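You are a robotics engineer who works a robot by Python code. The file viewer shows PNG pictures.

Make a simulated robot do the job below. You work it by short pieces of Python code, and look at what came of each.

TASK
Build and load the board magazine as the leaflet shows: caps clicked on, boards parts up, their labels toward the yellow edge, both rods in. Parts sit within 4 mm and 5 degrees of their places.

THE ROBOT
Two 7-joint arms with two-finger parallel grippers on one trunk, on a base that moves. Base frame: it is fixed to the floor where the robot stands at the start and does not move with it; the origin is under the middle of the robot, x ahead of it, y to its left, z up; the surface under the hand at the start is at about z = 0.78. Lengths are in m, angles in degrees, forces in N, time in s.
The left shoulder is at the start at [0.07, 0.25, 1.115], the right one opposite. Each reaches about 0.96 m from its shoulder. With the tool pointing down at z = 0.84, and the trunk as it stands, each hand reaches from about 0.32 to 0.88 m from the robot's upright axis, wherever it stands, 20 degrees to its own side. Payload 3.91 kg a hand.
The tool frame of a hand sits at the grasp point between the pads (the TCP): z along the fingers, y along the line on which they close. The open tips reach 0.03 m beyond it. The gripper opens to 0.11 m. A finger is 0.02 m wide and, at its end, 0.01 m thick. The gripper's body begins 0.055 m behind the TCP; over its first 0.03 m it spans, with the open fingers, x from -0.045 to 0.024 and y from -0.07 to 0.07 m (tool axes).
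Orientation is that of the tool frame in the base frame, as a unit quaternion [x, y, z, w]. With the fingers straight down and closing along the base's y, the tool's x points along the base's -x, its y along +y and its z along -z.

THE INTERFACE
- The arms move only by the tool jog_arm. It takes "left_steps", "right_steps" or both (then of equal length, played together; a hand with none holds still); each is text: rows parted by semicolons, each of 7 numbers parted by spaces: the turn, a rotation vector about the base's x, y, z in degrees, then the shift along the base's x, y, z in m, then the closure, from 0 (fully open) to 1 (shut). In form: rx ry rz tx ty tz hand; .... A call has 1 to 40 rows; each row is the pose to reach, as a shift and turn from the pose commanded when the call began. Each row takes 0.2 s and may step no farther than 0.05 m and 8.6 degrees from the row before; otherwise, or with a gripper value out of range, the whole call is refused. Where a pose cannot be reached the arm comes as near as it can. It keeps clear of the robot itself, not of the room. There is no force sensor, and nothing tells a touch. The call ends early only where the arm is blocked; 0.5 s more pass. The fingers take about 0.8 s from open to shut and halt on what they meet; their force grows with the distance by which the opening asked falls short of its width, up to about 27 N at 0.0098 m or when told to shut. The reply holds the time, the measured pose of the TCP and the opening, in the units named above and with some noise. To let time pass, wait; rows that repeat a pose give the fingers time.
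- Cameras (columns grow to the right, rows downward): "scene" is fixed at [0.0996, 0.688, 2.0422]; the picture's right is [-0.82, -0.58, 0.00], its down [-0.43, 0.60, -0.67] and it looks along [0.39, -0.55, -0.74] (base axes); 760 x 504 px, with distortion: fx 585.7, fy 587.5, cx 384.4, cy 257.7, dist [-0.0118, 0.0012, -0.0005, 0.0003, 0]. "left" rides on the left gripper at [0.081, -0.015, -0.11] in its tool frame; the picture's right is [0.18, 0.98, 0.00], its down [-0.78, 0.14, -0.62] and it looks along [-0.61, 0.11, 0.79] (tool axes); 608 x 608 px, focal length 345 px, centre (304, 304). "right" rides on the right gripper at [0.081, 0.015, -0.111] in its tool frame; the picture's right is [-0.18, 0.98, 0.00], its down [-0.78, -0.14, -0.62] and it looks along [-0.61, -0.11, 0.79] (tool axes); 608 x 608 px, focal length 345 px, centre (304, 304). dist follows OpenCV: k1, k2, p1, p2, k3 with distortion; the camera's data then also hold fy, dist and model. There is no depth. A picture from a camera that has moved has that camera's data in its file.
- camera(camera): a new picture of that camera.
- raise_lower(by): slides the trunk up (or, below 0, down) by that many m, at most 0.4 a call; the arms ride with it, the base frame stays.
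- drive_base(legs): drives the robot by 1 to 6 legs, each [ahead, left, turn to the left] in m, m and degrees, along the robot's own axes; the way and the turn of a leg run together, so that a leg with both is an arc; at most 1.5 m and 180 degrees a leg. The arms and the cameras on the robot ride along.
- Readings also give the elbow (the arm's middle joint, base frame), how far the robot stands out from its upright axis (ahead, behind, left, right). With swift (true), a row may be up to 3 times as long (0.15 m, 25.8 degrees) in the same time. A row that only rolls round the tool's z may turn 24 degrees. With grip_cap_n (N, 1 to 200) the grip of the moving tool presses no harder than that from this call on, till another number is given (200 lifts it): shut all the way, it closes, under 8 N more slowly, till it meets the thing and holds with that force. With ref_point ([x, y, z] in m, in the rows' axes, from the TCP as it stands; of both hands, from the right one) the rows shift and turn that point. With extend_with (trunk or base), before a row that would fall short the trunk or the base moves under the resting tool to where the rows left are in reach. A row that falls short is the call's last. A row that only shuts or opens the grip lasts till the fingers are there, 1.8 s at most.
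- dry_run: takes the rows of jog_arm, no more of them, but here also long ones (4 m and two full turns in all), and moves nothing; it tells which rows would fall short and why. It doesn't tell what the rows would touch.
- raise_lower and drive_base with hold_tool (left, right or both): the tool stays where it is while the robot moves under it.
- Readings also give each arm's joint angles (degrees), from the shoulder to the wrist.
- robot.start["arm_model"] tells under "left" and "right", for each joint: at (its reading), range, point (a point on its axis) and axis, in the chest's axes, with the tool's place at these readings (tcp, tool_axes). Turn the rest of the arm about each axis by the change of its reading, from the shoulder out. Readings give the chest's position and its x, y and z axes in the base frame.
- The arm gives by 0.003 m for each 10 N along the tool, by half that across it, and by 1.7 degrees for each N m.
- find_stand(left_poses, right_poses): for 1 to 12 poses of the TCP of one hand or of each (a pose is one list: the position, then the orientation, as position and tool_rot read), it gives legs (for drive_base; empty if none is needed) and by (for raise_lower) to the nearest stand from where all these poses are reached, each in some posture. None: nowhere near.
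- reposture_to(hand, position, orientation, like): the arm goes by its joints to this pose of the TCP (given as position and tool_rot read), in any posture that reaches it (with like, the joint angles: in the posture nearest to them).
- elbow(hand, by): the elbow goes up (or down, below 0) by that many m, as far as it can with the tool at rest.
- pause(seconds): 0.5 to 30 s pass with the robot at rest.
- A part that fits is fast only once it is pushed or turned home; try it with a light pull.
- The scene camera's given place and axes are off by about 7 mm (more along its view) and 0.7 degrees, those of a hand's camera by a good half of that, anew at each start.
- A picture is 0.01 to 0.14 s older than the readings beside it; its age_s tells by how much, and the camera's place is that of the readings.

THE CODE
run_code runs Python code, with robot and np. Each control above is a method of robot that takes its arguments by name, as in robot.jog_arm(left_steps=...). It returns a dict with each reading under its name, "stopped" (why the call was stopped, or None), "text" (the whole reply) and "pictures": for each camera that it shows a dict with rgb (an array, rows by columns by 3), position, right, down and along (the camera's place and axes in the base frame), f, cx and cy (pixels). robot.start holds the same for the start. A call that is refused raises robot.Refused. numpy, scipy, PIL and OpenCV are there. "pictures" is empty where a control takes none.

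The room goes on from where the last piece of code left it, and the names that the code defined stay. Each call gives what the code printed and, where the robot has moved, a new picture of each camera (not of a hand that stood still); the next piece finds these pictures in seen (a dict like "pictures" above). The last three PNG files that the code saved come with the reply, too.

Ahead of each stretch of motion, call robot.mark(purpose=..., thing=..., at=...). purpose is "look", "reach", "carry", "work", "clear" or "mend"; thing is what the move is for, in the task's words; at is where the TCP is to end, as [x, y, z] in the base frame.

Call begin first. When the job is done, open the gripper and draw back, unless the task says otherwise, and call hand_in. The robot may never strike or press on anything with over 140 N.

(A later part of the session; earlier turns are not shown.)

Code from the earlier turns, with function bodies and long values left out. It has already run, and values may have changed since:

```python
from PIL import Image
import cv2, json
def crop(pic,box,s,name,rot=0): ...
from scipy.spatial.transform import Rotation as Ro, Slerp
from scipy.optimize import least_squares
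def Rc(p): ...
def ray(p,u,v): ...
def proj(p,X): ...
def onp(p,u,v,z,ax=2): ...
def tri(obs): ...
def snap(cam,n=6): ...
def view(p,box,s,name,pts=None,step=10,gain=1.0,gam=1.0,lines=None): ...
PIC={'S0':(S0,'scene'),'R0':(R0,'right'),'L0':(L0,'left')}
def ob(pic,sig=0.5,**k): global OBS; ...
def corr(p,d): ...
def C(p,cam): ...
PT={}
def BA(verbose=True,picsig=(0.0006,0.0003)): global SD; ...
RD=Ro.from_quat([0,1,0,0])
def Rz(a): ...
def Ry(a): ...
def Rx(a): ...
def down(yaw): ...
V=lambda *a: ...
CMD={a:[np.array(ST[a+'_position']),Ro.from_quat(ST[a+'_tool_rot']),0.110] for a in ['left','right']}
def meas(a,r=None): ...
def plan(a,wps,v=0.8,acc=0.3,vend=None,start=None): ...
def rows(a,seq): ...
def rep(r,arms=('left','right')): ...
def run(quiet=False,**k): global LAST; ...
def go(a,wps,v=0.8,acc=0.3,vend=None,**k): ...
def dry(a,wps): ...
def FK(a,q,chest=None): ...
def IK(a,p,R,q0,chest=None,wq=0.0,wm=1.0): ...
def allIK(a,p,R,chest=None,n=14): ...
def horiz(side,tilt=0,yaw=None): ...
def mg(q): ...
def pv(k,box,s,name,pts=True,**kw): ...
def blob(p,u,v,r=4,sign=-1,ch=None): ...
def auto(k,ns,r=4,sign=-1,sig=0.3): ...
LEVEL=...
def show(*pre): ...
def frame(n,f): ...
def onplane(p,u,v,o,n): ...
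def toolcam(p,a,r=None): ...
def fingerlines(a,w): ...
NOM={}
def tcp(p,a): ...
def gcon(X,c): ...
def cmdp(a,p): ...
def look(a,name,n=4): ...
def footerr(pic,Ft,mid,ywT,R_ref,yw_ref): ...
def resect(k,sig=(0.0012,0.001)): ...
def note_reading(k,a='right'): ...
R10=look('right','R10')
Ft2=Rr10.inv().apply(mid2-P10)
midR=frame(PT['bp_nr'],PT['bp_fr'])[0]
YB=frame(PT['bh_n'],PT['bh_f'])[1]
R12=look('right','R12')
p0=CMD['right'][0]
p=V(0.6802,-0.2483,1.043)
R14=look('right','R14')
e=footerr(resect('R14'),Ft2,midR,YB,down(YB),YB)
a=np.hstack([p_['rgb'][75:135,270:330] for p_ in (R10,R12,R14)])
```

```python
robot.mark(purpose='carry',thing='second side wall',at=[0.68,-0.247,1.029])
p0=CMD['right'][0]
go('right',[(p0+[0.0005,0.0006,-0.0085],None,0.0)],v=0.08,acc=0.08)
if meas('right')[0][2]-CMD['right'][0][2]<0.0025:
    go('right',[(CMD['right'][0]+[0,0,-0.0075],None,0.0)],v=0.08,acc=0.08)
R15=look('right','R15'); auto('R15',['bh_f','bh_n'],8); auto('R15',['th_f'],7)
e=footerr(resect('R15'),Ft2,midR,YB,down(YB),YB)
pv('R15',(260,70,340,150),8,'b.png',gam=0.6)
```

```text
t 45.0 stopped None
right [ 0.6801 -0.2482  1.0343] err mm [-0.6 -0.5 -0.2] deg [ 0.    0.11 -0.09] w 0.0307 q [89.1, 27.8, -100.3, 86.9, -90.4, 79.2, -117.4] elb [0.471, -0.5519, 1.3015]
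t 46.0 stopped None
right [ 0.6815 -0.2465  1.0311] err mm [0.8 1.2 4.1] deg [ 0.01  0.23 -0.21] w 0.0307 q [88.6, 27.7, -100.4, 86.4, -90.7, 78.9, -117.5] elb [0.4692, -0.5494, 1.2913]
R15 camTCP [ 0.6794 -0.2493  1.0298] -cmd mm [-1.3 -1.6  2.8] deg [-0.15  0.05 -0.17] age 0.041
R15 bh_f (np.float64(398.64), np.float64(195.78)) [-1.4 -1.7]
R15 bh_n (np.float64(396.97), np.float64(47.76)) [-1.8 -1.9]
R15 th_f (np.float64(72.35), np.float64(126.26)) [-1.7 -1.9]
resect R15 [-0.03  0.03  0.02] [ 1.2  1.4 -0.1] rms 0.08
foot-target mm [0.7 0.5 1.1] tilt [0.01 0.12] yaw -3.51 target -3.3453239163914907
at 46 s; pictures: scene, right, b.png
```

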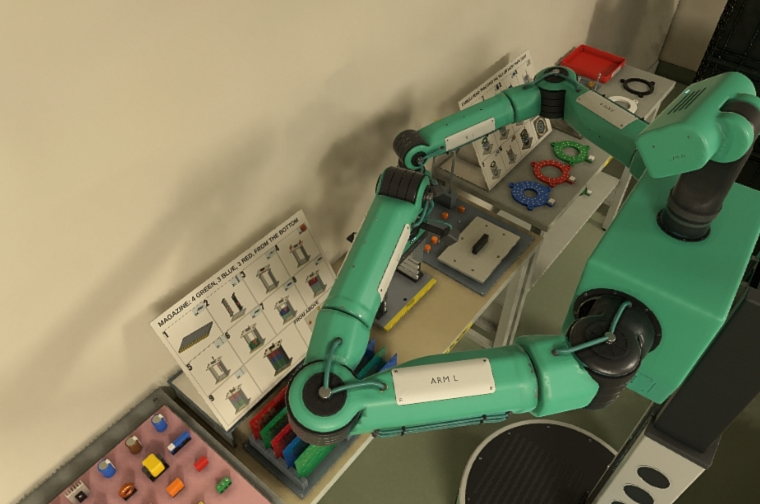

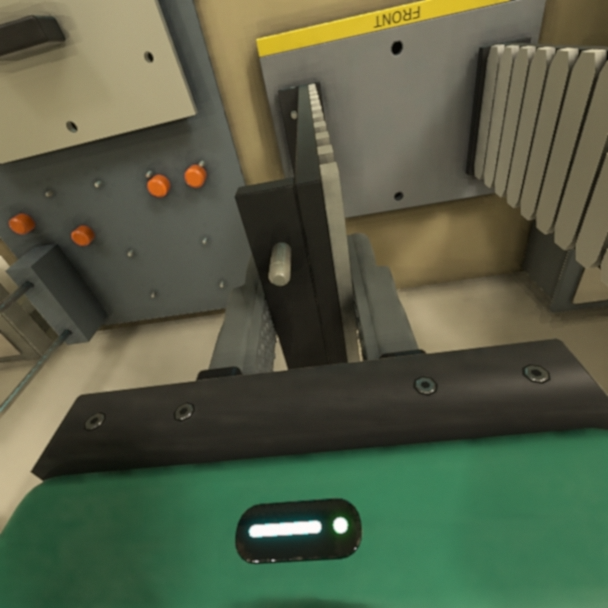

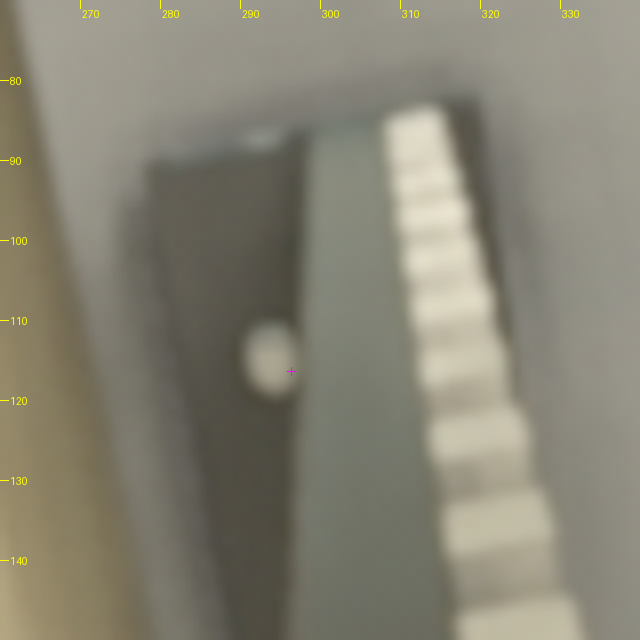

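```python
Rn=CMD['right'][1]
robot.mark(purpose='clear',thing='second side wall',at=[0.65,-0.25,1.12])
pr=V(0.6805,-0.2485,1.0305)
s=[(pr,Rn,0.03),(pr,Rn,0.045)]
run(right=s+plan('right',[((0.6805,-0.2485,1.10),None,0.055,0.015),((0.645,-0.25,1.125),None,0.085)],v=0.6,start=s[-1]))
R16=look('right','R16'); auto('R16',['bh_n'],7); auto('R16',['bh_f','th_f','th_fl','th_fr'],6)
resect('R16')
pv('R16',(230,60,608,380),3.6,'a.png',gam=0.8)
pv('R16',(0,0,260,280),4.5,'b.png',gam=0.7)
pv('R8',(250,120,360,330),6,'c.png',gam=0.7,pts=False)
```

```text
t 48.2 stopped None
right [ 0.6449 -0.2514  1.1244] err mm [-0.1 -1.4 -0.6] deg [ 0.01  0.23 -0.21] w 0.085 q [95.7, 31.9, -96.9, 96.0, -85.8, 85.6, -112.8] elb [0.4554, -0.5745, 1.3434]
R16 camTCP [ 0.6448 -0.253   1.1233] -cmd mm [-0.2 -3.  -1.7] deg [-0.05  0.06 -0.12] age 0.018
R16 bh_n (np.float64(385.15), np.float64(84.8)) [-0.3 -0.1]
R16 bh_f (np.float64(388.47), np.float64(195.13)) [-0.1 -0.4]
R16 th_f (np.float64(138.89), np.float64(142.02)) [ 0.4 -0.2]
R16 th_fl (np.float64(201.49), np.float64(91.88)) [ 0.2 -0.2]
R16 th_fr (np.float64(51.71), np.float64(131.09)) [-0.2  0.2]
resect R16 [-0.01  0.01  0.03] [-0.1  0.3 -0.4] rms 0.19
at 48 s; pictures: scene, right, a.png, b.png, c.png
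```

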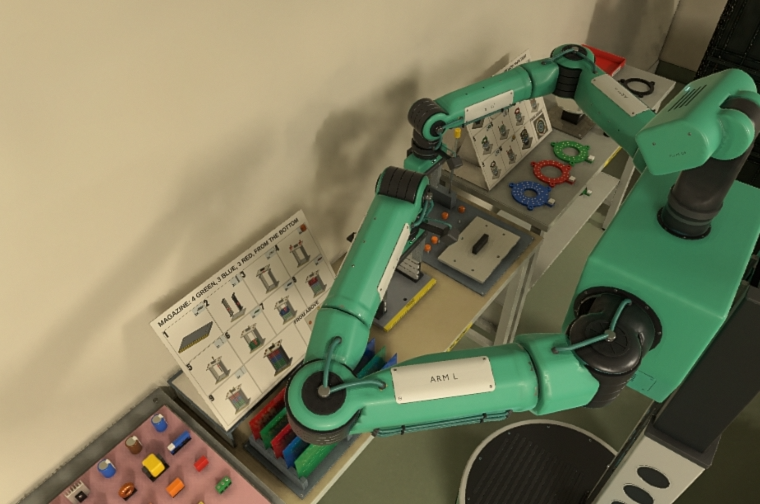

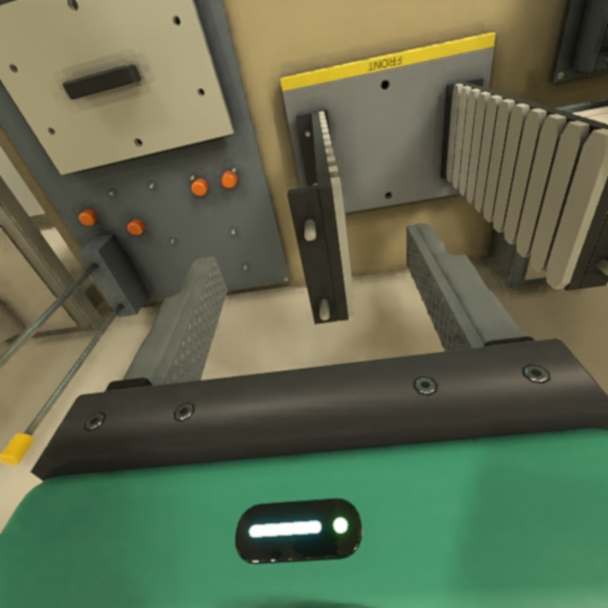

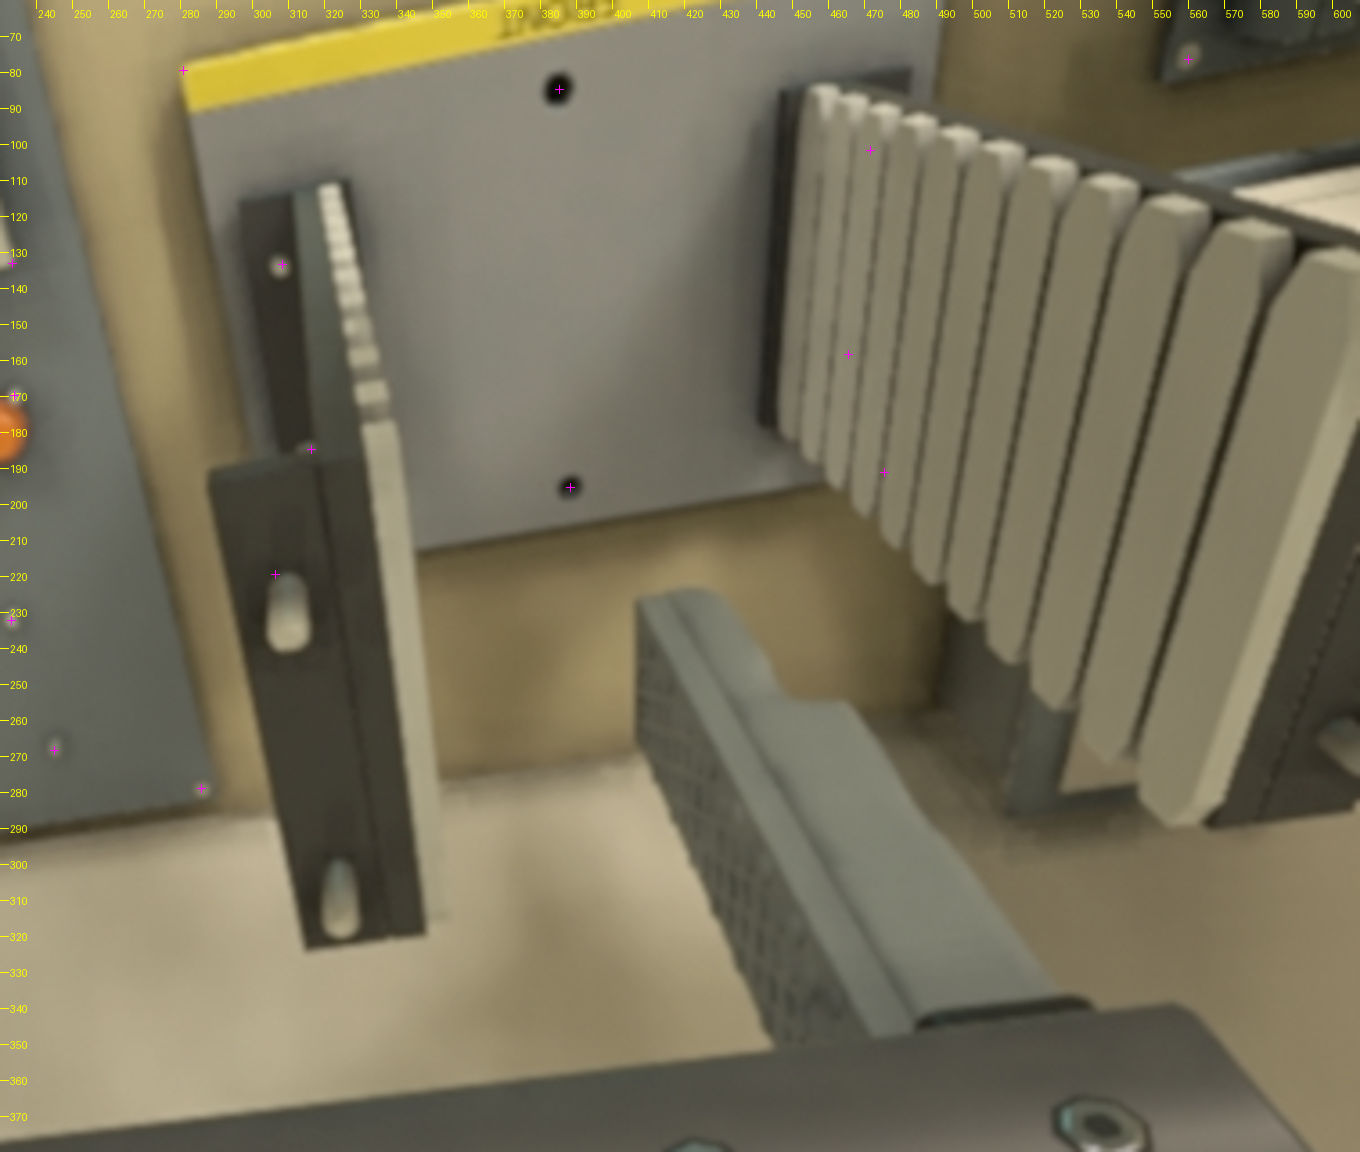

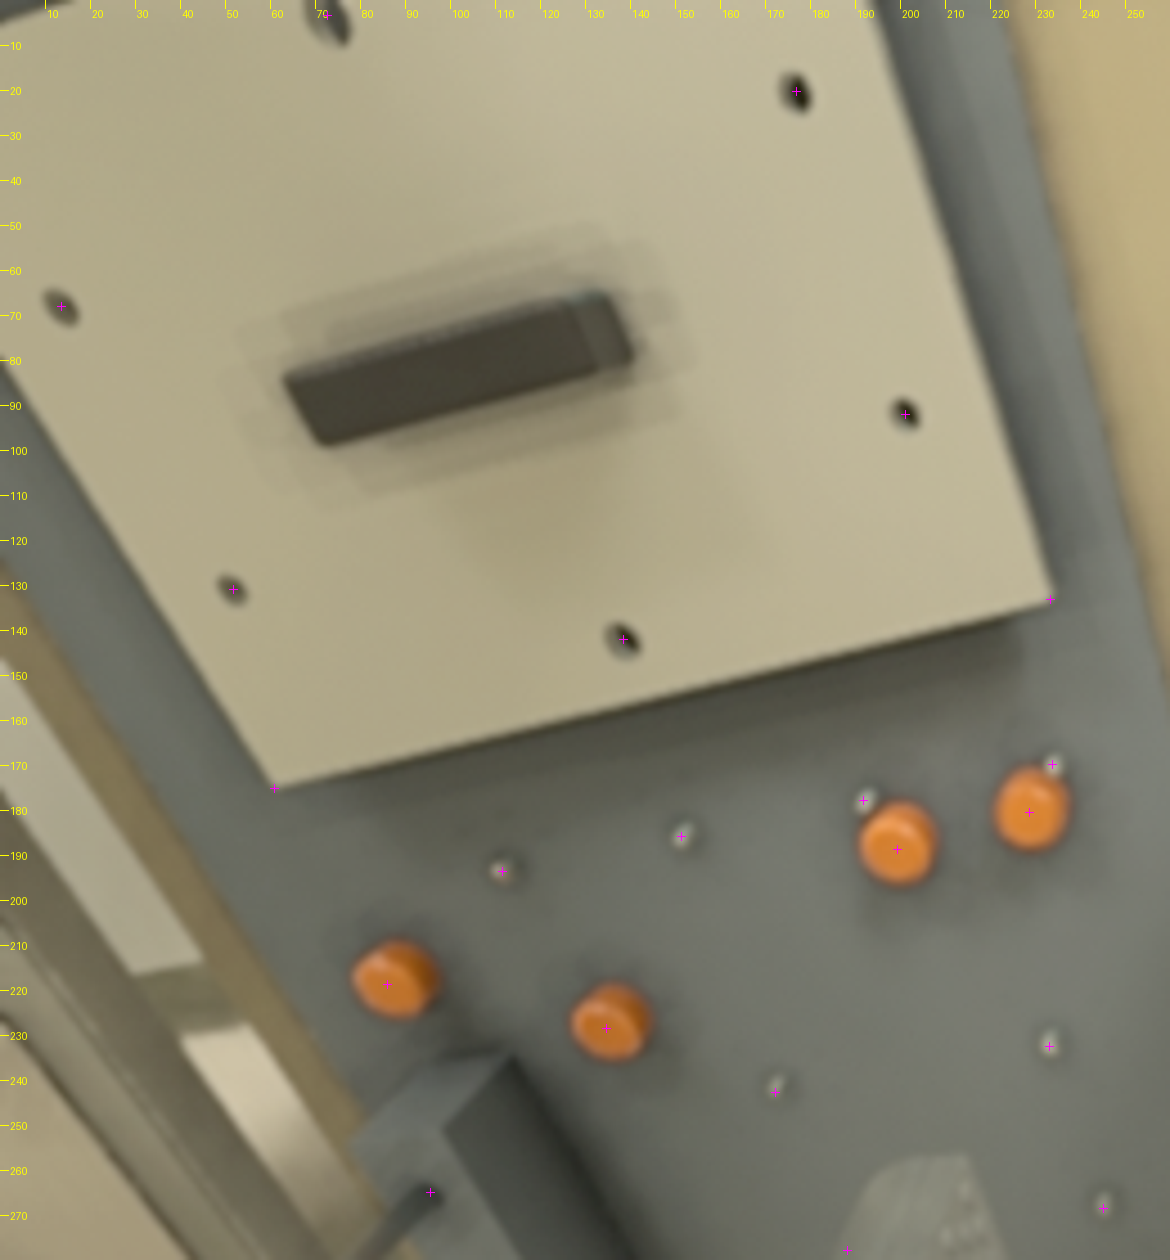

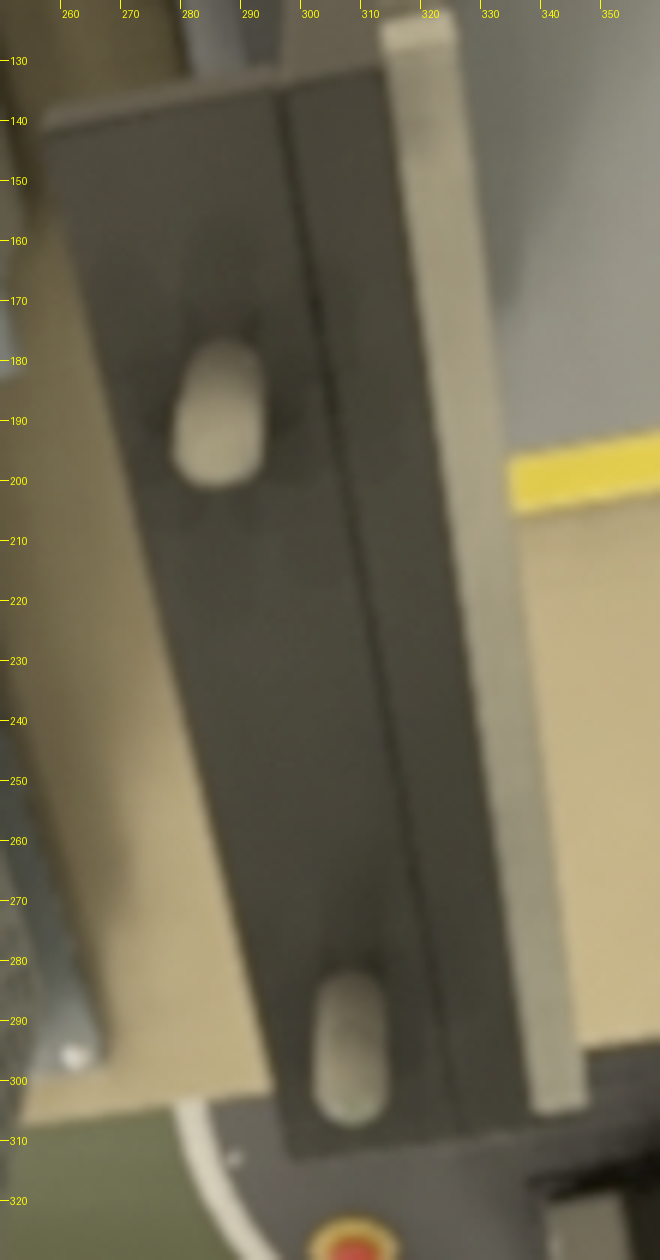

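```python
ob('R16',hd_nr=(62.5,84),hd_nl=(126.5,67.5),hd_fl=(133,82),hd_fr=(71.5,99.3),cap1=(85.8,218.6),cap2=(134.7,228.3),cap3=(199.2,188.2),cap4=(229,180.2),tc_fr=(60.7,175.3),tc_fl=(234,133.2),rs_fr=(560.3,75.8))
auto('R16',['bp_nr'],3,1); auto('R16',['th_nl','th_nr'],6)
ob('R0',hd_nr=(256.7,220.3),hd_nl=(303,213.8),hd_fl=(304.5,222),hd_fr=(258.5,228.6))
LEVEL.append(['hd_nr','hd_nl','hd_fl','hd_fr'])
BA(False,picsig=(0.001,0.001)); show('hd','th','bh','bp','cap','cp','w2s','w2t','ts')
r16=C(resect('R16'),'right'); r8=C(resect('R8'),'right')
ZS=PT['w2sn'][2]+0.009
STUD={'nr':onp(r16,310,236.5,ZS),'fr':onp(r16,324.8,316.3,ZS),'fl':onp(r8,286,196,ZS),'nl':onp(r8,308.5,302.5,ZS)}
for k,v in STUD.items(): print(k,v,((v-PT['bp_'+k])*1000).round(1))
MO=(PT['bh_n']+PT['bh_f'])/2; YB=frame(PT['bh_n'],PT['bh_f'])[1]; RM=Rz(YB); print('MO',MO,YB)
toM=lambda p: RM.inv().apply(np.array(p)-MO); fromM=lambda p: MO+RM.apply(p)
for k in ['bp_nr','bp_fr','bp_nl','bp_fl']: print(k,toM(PT[k]))
ey=RM.apply([0,1,0]); ex=RM.apply([1,0,0])
g=r16['rgb'].astype(float).mean(2)
from scipy.ndimage import map_coordinates
def samp(p,X,img=None):
    uv=proj(p,X); im=p['rgb'].astype(float).mean(2) if img is None else img
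    return map_coordinates(im,[uv[:,1]-.5,uv[:,0]-.5],order=1)
# rectified inner face of left wall
xs=np.arange(-0.06,0.06,0.0002); zs=np.arange(0.26,-0.005,-0.0002)
XX,ZZ=np.meshgrid(xs,zs); G=fromM(np.stack([XX.ravel(),np.full(XX.size,0.0897-0.0212),ZZ.ravel()],1))
im=samp(r16,G).reshape(XX.shape); Image.fromarray(np.clip(im*1.4,0,255).astype(np.uint8)).save('a.png')
prof=im[:,200:400].mean(1)
from scipy.signal import find_peaks
pk=find_peaks(-prof,prominence=5)[0]; print(zs[pk])
```

```text
R16 bp_nr (np.float64(307.76), np.float64(134.29)) [-0.6  0.7]
R16 th_nl (np.float64(177.27), np.float64(20.82)) [0.3 0.4]
R16 th_nr (np.float64(13.86), np.float64(68.41)) [0.2 0.3]
scene [ 0.5   0.03 -0.45] [ 4.2  1.8 -2.5] sd [0.14 0.12 0.09] [3.4 3.9 3. ]
left [ 0.22 -0.57 -0.09] [-0.8  2.   2.4] sd [0.11 0.1  0.07] [1.  1.  1.4]
right [-0.02  0.12 -0.34] [-3.1 -1.6  2.5] sd [0.08 0.06 0.07] [0.5 0.9 1.2]
L0 rms 0.24 []
L1 rms 0.04 []
R0 rms 0.26 []
R1 rms 0.25 []
R10 rms 0.17 []
R11 rms 0.07 []
R12 rms 0.05 []
R13 rms 0.03 []
R14 rms 0.07 []
R15 rms 0.05 []
R16 rms 0.19 []
R2 rms 0.26 []
R3 rms 0.36 [('w2tnr', array([ 1.3, -0.7]))]
R4 rms 0.1 []
R5 rms 0.28 []
R6 rms 0.06 []
R7 rms 0.08 []
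R8 rms 0.06 []
R9 rms 0.22 []
S0 rms 0.27 []
TL rms 0.26 []
TR rms 0.16 []
bh_f [ 0.748  -0.1695  0.7938] [0.4 0.3 1.6]
bh_n [ 0.6253 -0.1624  0.7941] [0.3 0.3 1.6]
bp_fl [ 0.7209 -0.0779  0.8018] [0.4 0.4 1.6]
bp_fr [ 0.7103 -0.2568  0.8016] [0.4 0.4 1.6]
bp_nl [ 0.6618 -0.0742  0.8018] [0.5 0.6 1.6]
bp_nr [ 0.6514 -0.2536  0.8017] [0.4 0.4 1.6]
cap1 [ 0.6844 -0.5666  0.7977] [0.6 0.8 1.7]
cap2 [ 0.7122 -0.5106  0.7977] [0.6 0.7 1.7]
cap3 [ 0.682  -0.4022  0.7976] [0.5 0.5 1.7]
cap4 [ 0.681  -0.3621  0.7977] [0.6 0.6 1.7]
cp1 [ 0.6632 -0.5178  0.7917] [0.5 0.7 1.7]
cp2 [ 0.6661 -0.4624  0.7917] [0.5 0.6 1.7]
cp3 [ 0.6687 -0.4078  0.7917] [0.6 0.7 1.7]
cp4 [ 0.6719 -0.3529  0.7918] [0.6 0.6 1.7]
hd_fl [ 0.5602 -0.4095  0.8304] [0.6 0.7 1.7]
hd_fr [ 0.5589 -0.4777  0.8304] [0.6 0.8 1.7]
hd_nl [ 0.548  -0.4094  0.8304] [0.6 0.7 1.7]
hd_nr [ 0.5455 -0.4776  0.8305] [0.6 0.8 1.7]
th_f [ 0.6139 -0.4448  0.8052] [0.5 0.6 1.6]
th_fl [ 0.5848 -0.3544  0.8053] [0.4 0.5 1.5]
th_fr [ 0.5805 -0.534   0.8054] [0.6 0.7 1.6]
th_n [ 0.491  -0.4421  0.8053] [0.6 0.6 1.6]
th_nl [ 0.5251 -0.3528  0.8053] [0.5 0.5 1.6]
th_nr [ 0.5207 -0.5327  0.8053] [0.6 0.7 1.6]
ts_fl [ 0.848  -0.3345  0.7853] [0.7 0.6 1.7]
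ts_nl [ 0.4663 -0.312   0.7853] [0.6 0.6 1.7]
ts_nr [ 0.4502 -0.5892  0.7853] [0.8 1.  1.7]
w2sf [ 0.8062 -0.4767  1.0462] [0.8 0.7 1.6]
w2sn [ 0.7468 -0.4734  1.0462] [0.6 0.6 1.5]
w2tfl [ 0.8281 -0.4626  1.0285] [0.8 0.7 1.6]
w2tfr [ 0.8261 -0.488   1.0287] [0.8 0.7 1.6]
w2tnl [ 0.7287 -0.4565  1.0282] [0.6 0.6 1.6]
w2tnr [ 0.7267 -0.4822  1.0289] [0.6 0.7 1.6]
resect R16 [0.01 0.02 0.02] [-0.3  0.1 -0.4] rms 0.19
resect R8 [-0.01  0.02  0.01] [0.7 0.2 0.4] rms 0.06
nr [ 0.6517 -0.2543  1.0552] [  0.3  -0.7 253.5]
fr [ 0.7111 -0.2578  1.0552] [  0.8  -1.  253.6]
fl [ 0.7207 -0.0777  1.0552] [ -0.2   0.2 253.3]
nl [ 0.6613 -0.0741  1.0552] [ -0.4   0.1 253.4]
MO [ 0.6866 -0.166   0.794 ] -3.3091315021045102
bp_nr [-0.0301 -0.0896  0.0077]
bp_fr [ 0.0288 -0.0893  0.0076]
bp_nl [-0.0301  0.0902  0.0078]
bp_fl [0.0292 0.0899 0.0078]
[0.227  0.205  0.1832 0.1612 0.1394 0.1176 0.0958 0.0738 0.0518 0.029 ]
at 48 s; pictures: a.png
```

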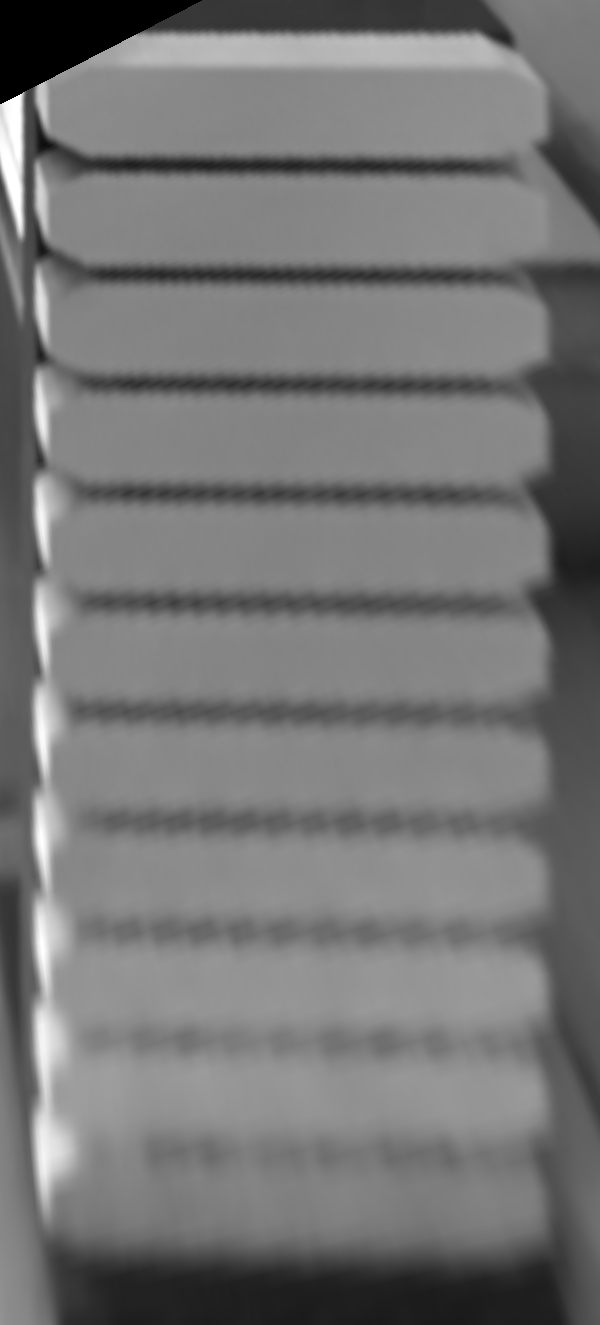

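```python
TCN=np.mean([PT[n] for n in ['th_fl','th_fr','th_nl','th_nr']],0)
dv=PT['th_fl']+PT['th_nl']-PT['th_fr']-PT['th_nr']; YT=np.degrees(np.arctan2(-dv[0],dv[1])); print(TCN,YT)
robot.mark(purpose='reach',thing='top plate',at=[TCN[0],TCN[1],0.84])
go('right',[((0.575,-0.38,1.09),down(YT),0.092,0.06),((TCN[0],TCN[1],0.97),None,None,0.04),((TCN[0],TCN[1],0.89),None,None)],v=0.8,acc=0.2)
R17=look('right','R17')
pv('R17',(0,0,608,400),2.3,'a.png',gam=0.8,lines=fingerlines('right',0.092))
```

```text
[ 0.5528 -0.4435  0.8053] -1.3892070733426407
t 51.1 stopped None
right [ 0.5527 -0.4443  0.8917] err mm [-0.1 -0.8  1.7] deg [ 0.11 -0.    0.24] w 0.0917 q [78.2, 55.9, -109.9, 105.3, -105.7, 63.3, -124.5] elb [0.3434, -0.6987, 1.2553]
R17 camTCP [ 0.5537 -0.4444  0.891 ] -cmd mm [ 0.9 -0.9  1. ] deg [0.19 0.04 0.26] age 0.031
at 51 s; pictures: scene, right, a.png
```

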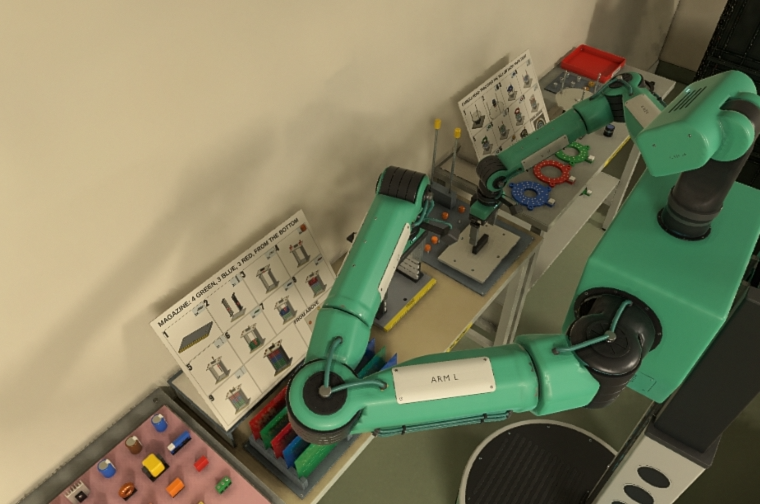

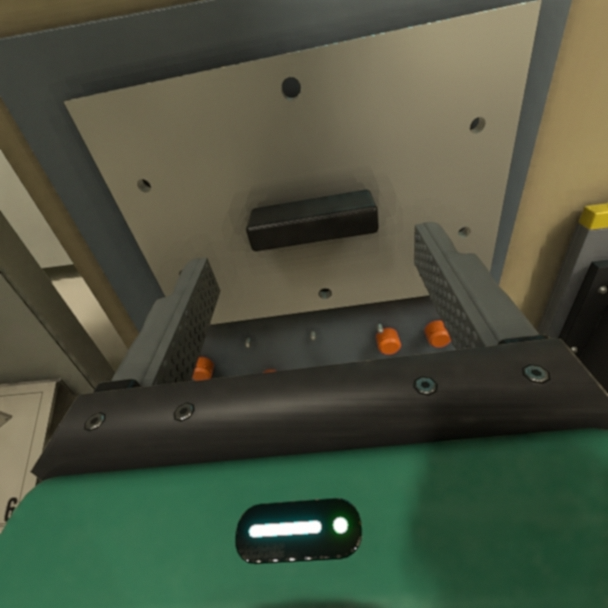

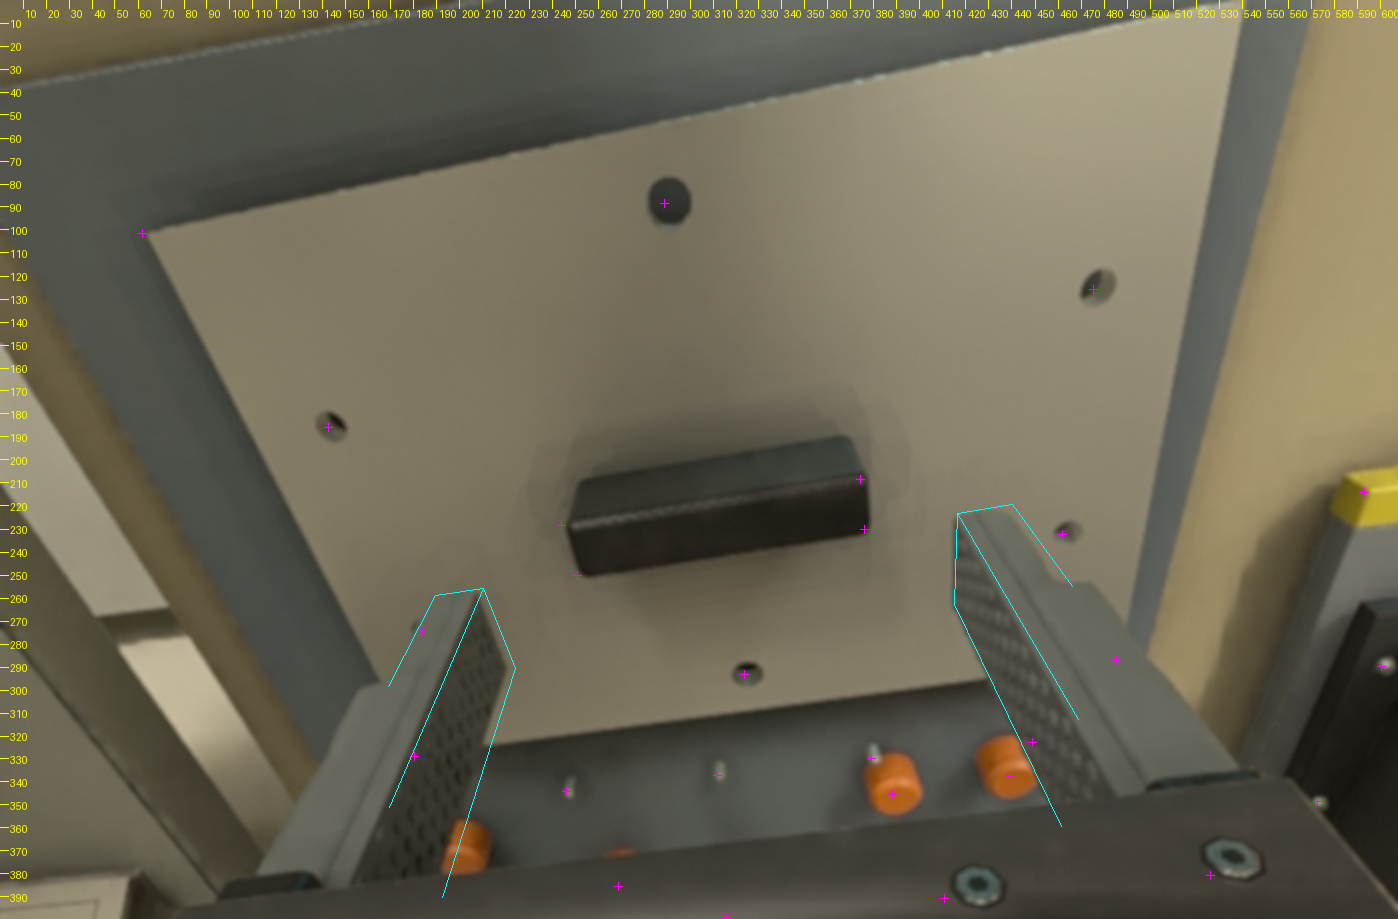

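```python
ob('R17',sig=0.4,th_n=(291.2,87.8),th_nl=(477.7,124.8),th_nr=(144.3,185.3),th_fl=(464.3,231),th_f=(325.2,293.2),tc_nr=(63.5,101.3),bp_nr=(602.6,289.3),hd_nr=(247,228),hd_nl=(377.3,207),hd_fl=(378.3,231.8),hd_fr=(253,250.8),cap3=(389.3,344.3),cp1=(247.8,344),cp2=(313,337))
p=V(TCN[0],TCN[1],0.839)
s=plan('right',[(p,None,0.084)],v=0.5,acc=0.2)
run(right=s+[(p,CMD['right'][1],0.0)])
R18=look('right','R18')
pv('R18',(0,0,608,400),2.3,'a.png',gam=0.8)
```

```text
t 53.3 stopped None
right [ 0.5526 -0.4434  0.8373] err mm [-0.2  0.1 -1.7] deg [0.   0.11 0.13] w 0.0697 q [73.1, 52.9, -110.8, 100.3, -108.8, 58.9, -124.2] elb [0.3519, -0.6866, 1.2284]
R18 camTCP [ 0.5534 -0.4448  0.8383] -cmd mm [ 0.6 -1.3 -0.7] deg [-0.11  0.08  0.22] age 0.04
at 53 s; pictures: scene, right, a.png
```

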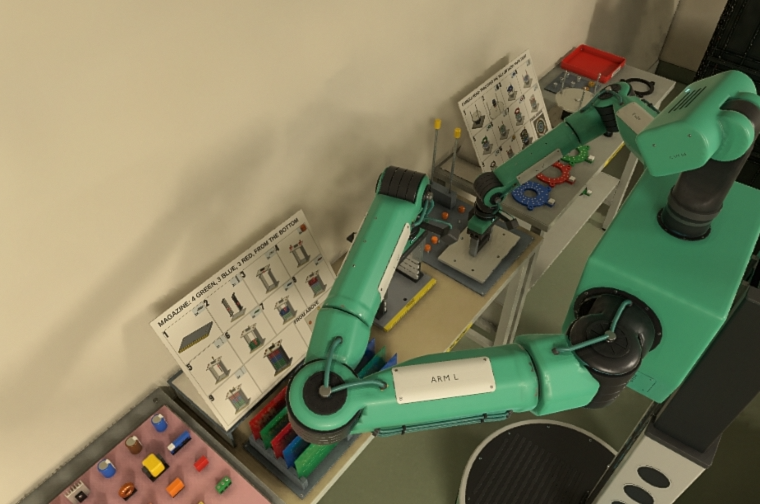

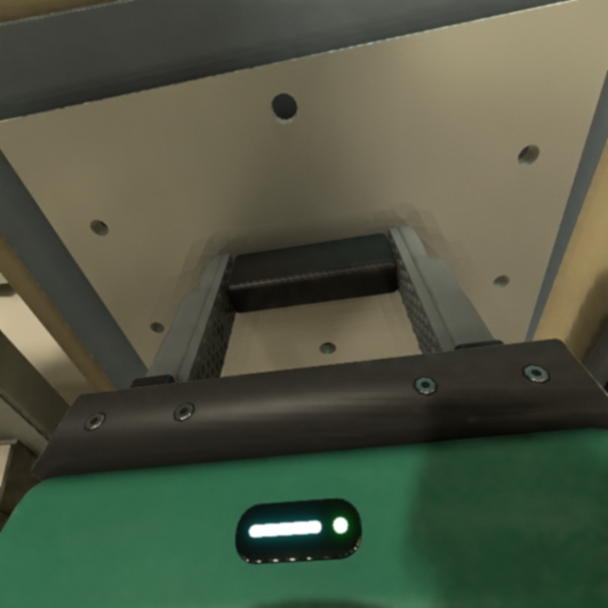

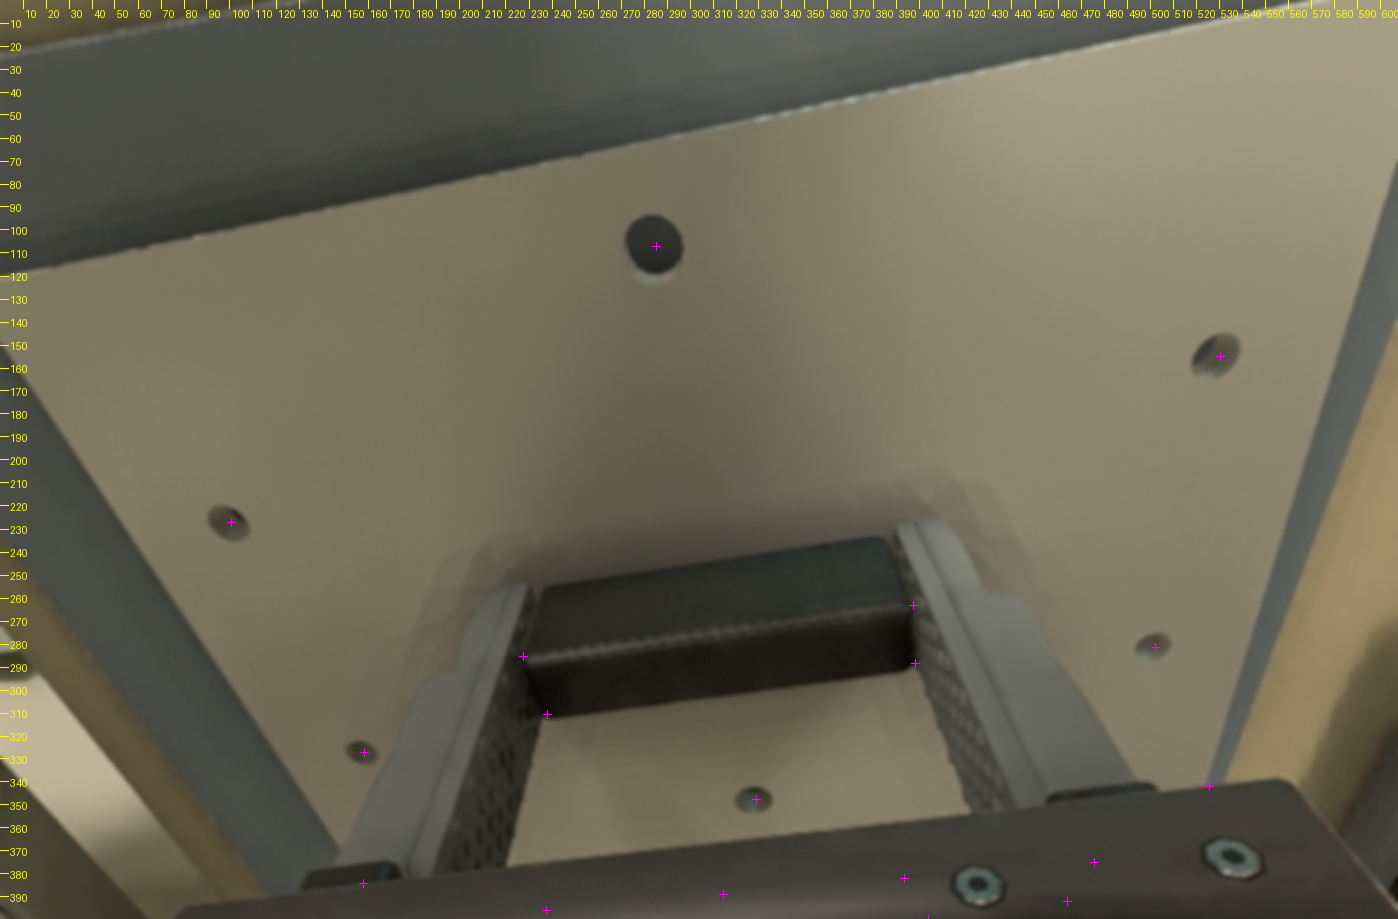

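```python
HM={'th_n':(-0.0615,0,0),'th_f':(0.0615,0,0),'th_nl':(-0.0299,0.0899,0),'th_nr':(-0.0299,-0.0899,0),'th_fl':(0.0299,0.0899,0),'th_fr':(0.0299,-0.0899,0)}
def pnp_tool(a,obs,x0):
    t=C(NOM[a],a); X=np.array([HM[n] for n in obs]); uv=np.array(list(obs.values()))
    f=lambda x:(proj(t,(Ro.from_rotvec(x[3:])*RD).apply(X)+x[:3])-uv).ravel()
    s=least_squares(f,x0); print('plate in tool',s.x[:3],np.degrees(s.x[3:]).round(2),'rms',np.sqrt((s.fun**2).mean()).round(2)); return s.x[:3],Ro.from_rotvec(s.x[3:])*RD
ob18=dict(th_n=(284.3,108.3),th_nl=(528.5,154.8),th_nr=(99.3,227.8),th_fl=(501.3,281),th_fr=(157,327.2),th_f=(327.7,347.6))
tp,Rp=pnp_tool('right',ob18,V(0,0,0.033,0,0,0))
SC=np.mean(list(STUD.values()),0); dv=STUD['nl']+STUD['fl']-STUD['nr']-STUD['fr']; YS=np.degrees(np.arctan2(-dv[0],dv[1])); print(SC,YS)
Rt=Rz(YS)*Rp.inv(); Pt=V(SC[0],SC[1],1.0436)-Rt.apply(tp); print(Pt,(Rt*down(YS).inv()).as_rotvec(degrees=True))
robot.mark(purpose='carry',thing='top plate',at=list(Pt))
p0=CMD['right'][0]
go('right',[(p0+[0,0,0.04],None,0.0,0.02),((0.565,-0.43,1.135),None,0.0,0.07),(Pt+[0,0.0008,0.065],Rt,0.0,0.025),(Pt+[0,0.0008,0.028],Rt,0.0)],v=0.7,acc=0.15,vend=0.06)
R19=look('right','R19')
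pv('R19',(0,0,608,400),2.3,'a.png',gam=0.8,pts=True)
```

```text
plate in tool [0.0007 0.0008 0.033 ] [0.13 0.15 0.26] rms 0.17
[ 0.6862 -0.166   1.0552] -3.0514366029221285
[ 0.6868 -0.1668  1.0766] [ 0.1183 -0.1546  0.2586]
t 59.1 stopped None
right [ 0.6865 -0.166   1.1059] err mm [-0.3  0.   1.3] deg [0.11 0.15 0.04] w 0.0697 q [94.3, 18.3, -97.7, 81.5, -85.2, 84.0, -114.5] elb [0.4907, -0.4874, 1.3346]
R19 camTCP [ 0.6871 -0.1666  1.1046] -cmd mm [ 0.3 -0.6 -0.1] deg [0.04 0.08 0.22] age 0.033
at 59 s; pictures: scene, right, a.png
```

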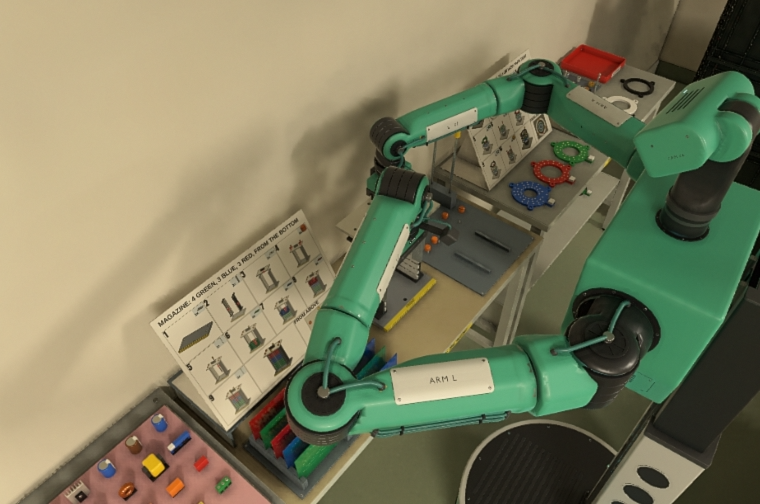

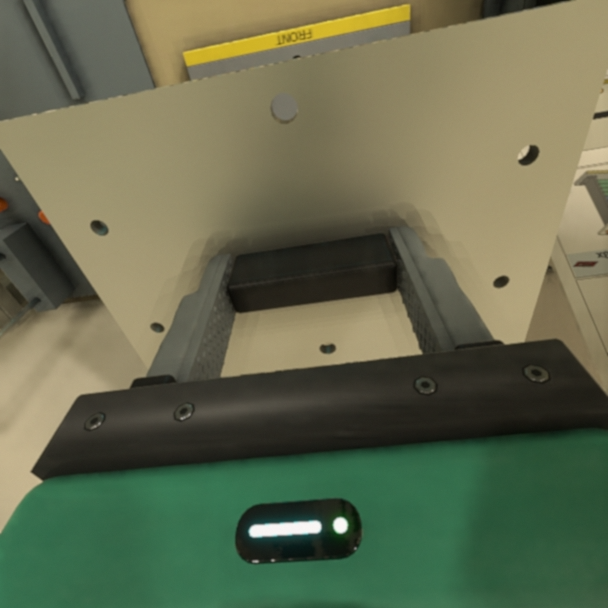

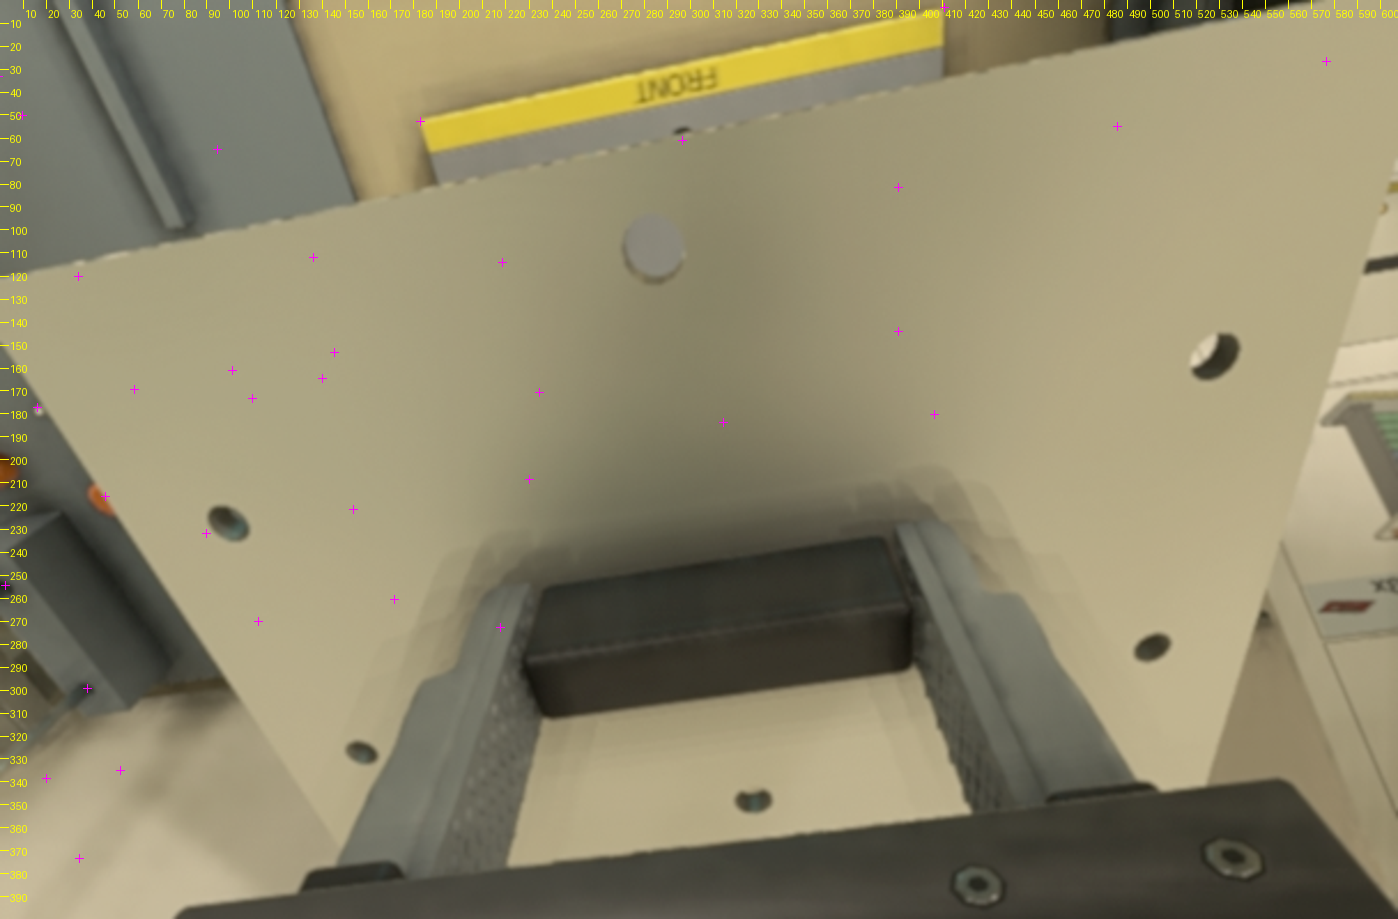

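```python
def rect(p,xs,ys,z=0.0):
    XX,YY=np.meshgrid(xs,ys,indexing='ij'); G=fromM(np.stack([XX.ravel(),YY.ravel(),np.full(XX.size,z)],1))
    a=p['rgb'].astype(float)
    return np.stack([samp(p,G,a[:,:,i]).reshape(XX.shape) for i in range(3)],2)
xs=np.arange(-0.0835,-0.0655,0.00025); ys=np.arange(-0.1095,0.1095,0.00025)
def feat(im):
    s=im.sum(2)+1; yl=(im[:,:,0]+im[:,:,1]-2*im[:,:,2])/s; g=np.log(s); g=g-cv2.GaussianBlur(g,(0,0),12)
    return np.stack([(yl-yl.mean())/yl.std(),g/g.std()],2)
ys=np.arange(-0.113,0.113,0.00025)
r16=C(resect('R16'),'right'); REF=feat(rect(r16,xs,ys))
def strip_shift(k):
    p=C(*PIC[k])
    def f(d):
        q=dict(p); q['position']=p['position']+[d[0],d[1],0]
        for n in ['right','down','along']: q[n]=Rz(d[2]*500).apply(p[n])
        return (feat(rect(q,xs,ys))-REF).ravel()[::3]
    s=least_squares(f,np.zeros(3),diff_step=None,x_scale=0.001,loss='soft_l1',jac='3-point'); print('strip shift mm',(s.x[:2]*1000).round(2),'yaw',round(s.x[2]*500,2),'cost',np.sqrt((s.fun**2).mean()).round(2)); return s.x
def plate_err(k):
    d=strip_shift(k); P_,R_=tcp(PIC[k][0],'right'); R2_=Rz(d[2]*500)*R_; cam=PIC[k][0]['position']; P_=cam+Rz(d[2]*500).apply(P_-cam)+[d[0],d[1],0]
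    E=[]
    for n in STUD:
        h=P_+R2_.apply(Rp.apply(HM['th_'+n])+tp); E.append(h-STUD[n]); print(n,((h-STUD[n])*1000).round(1))
    return np.mean(E,0)
e=plate_err('R19')
Image.fromarray(np.vstack([rect(r16,xs,ys),rect(C(R19,'right'),xs,ys)]).astype(np.uint8)).resize((1356,432)).save('a.png')
```

```text
resect R16 [0.01 0.02 0.02] [-0.3  0.1 -0.4] rms 0.19
strip shift mm [ 0.1  -0.34] yaw -0.17 cost 0.22
nr [ 0.2 -0.2 16.3]
fr [ 0.6  0.2 16.2]
fl [ 0.4 -0.4 16.4]
nl [ 0.  -0.9 16.4]
at 59 s; pictures: a.png
```

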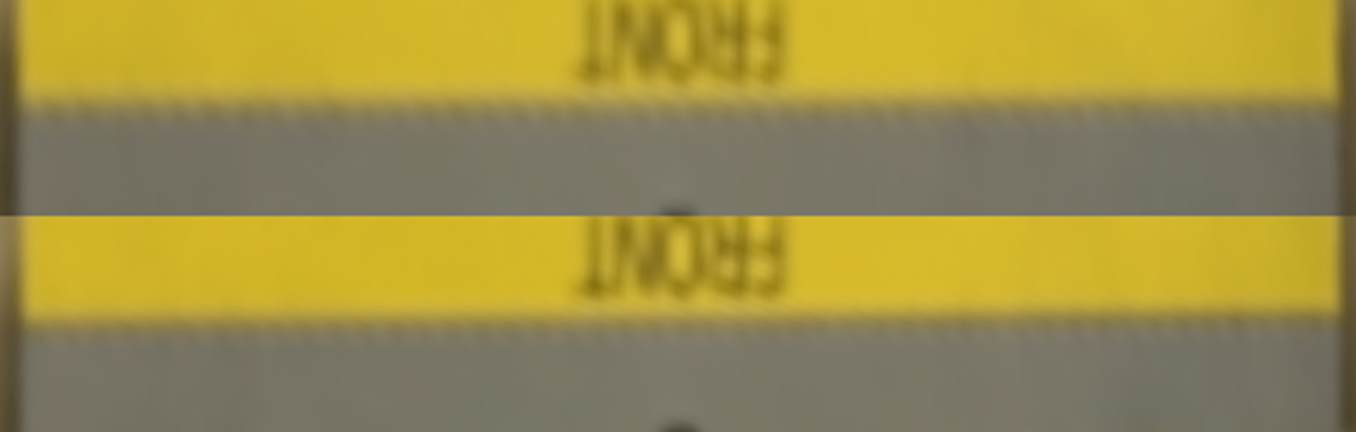

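```python
p0=CMD['right'][0]
go('right',[(p0+[-0.0002,0.0002,-0.015],None,0.0)],v=0.1,acc=0.08)
R20=look('right','R20'); e=plate_err('R20')
ims=[]
for n,(u,v) in ob18.items():
    if n in('th_n','th_f'): continue
    ims.append(np.vstack([cv2.resize(p_['rgb'][int(v)-18:int(v)+18,int(u)-18:int(u)+18],(324,324),interpolation=cv2.INTER_CUBIC) for p_ in (R19,R20)]))
Image.fromarray(np.hstack(ims)).save('a.png')
```

```text
t 60.6 stopped None
right [ 0.6863 -0.1651  1.0879] err mm [-0.3  0.7 -1.7] deg [ 0.1  -0.08 -0.07] w 0.0697 q [93.1, 18.2, -98.3, 81.6, -86.3, 82.8, -114.2] elb [0.4959, -0.4854, 1.3258]
R20 camTCP [ 0.6858 -0.1666  1.0906] -cmd mm [-0.8 -0.8  0.9] deg [0.08 0.06 0.01] age 0.023
strip shift mm [ 0.44 -0.33] yaw -0.03 cost 0.25
nr [-0.8  0.1  2.3]
fr [-0.5  0.3  2.2]
fl [-0.4 -0.3  2.5]
nl [-0.8 -0.7  2.5]
at 61 s; pictures: scene, right, a.png
```

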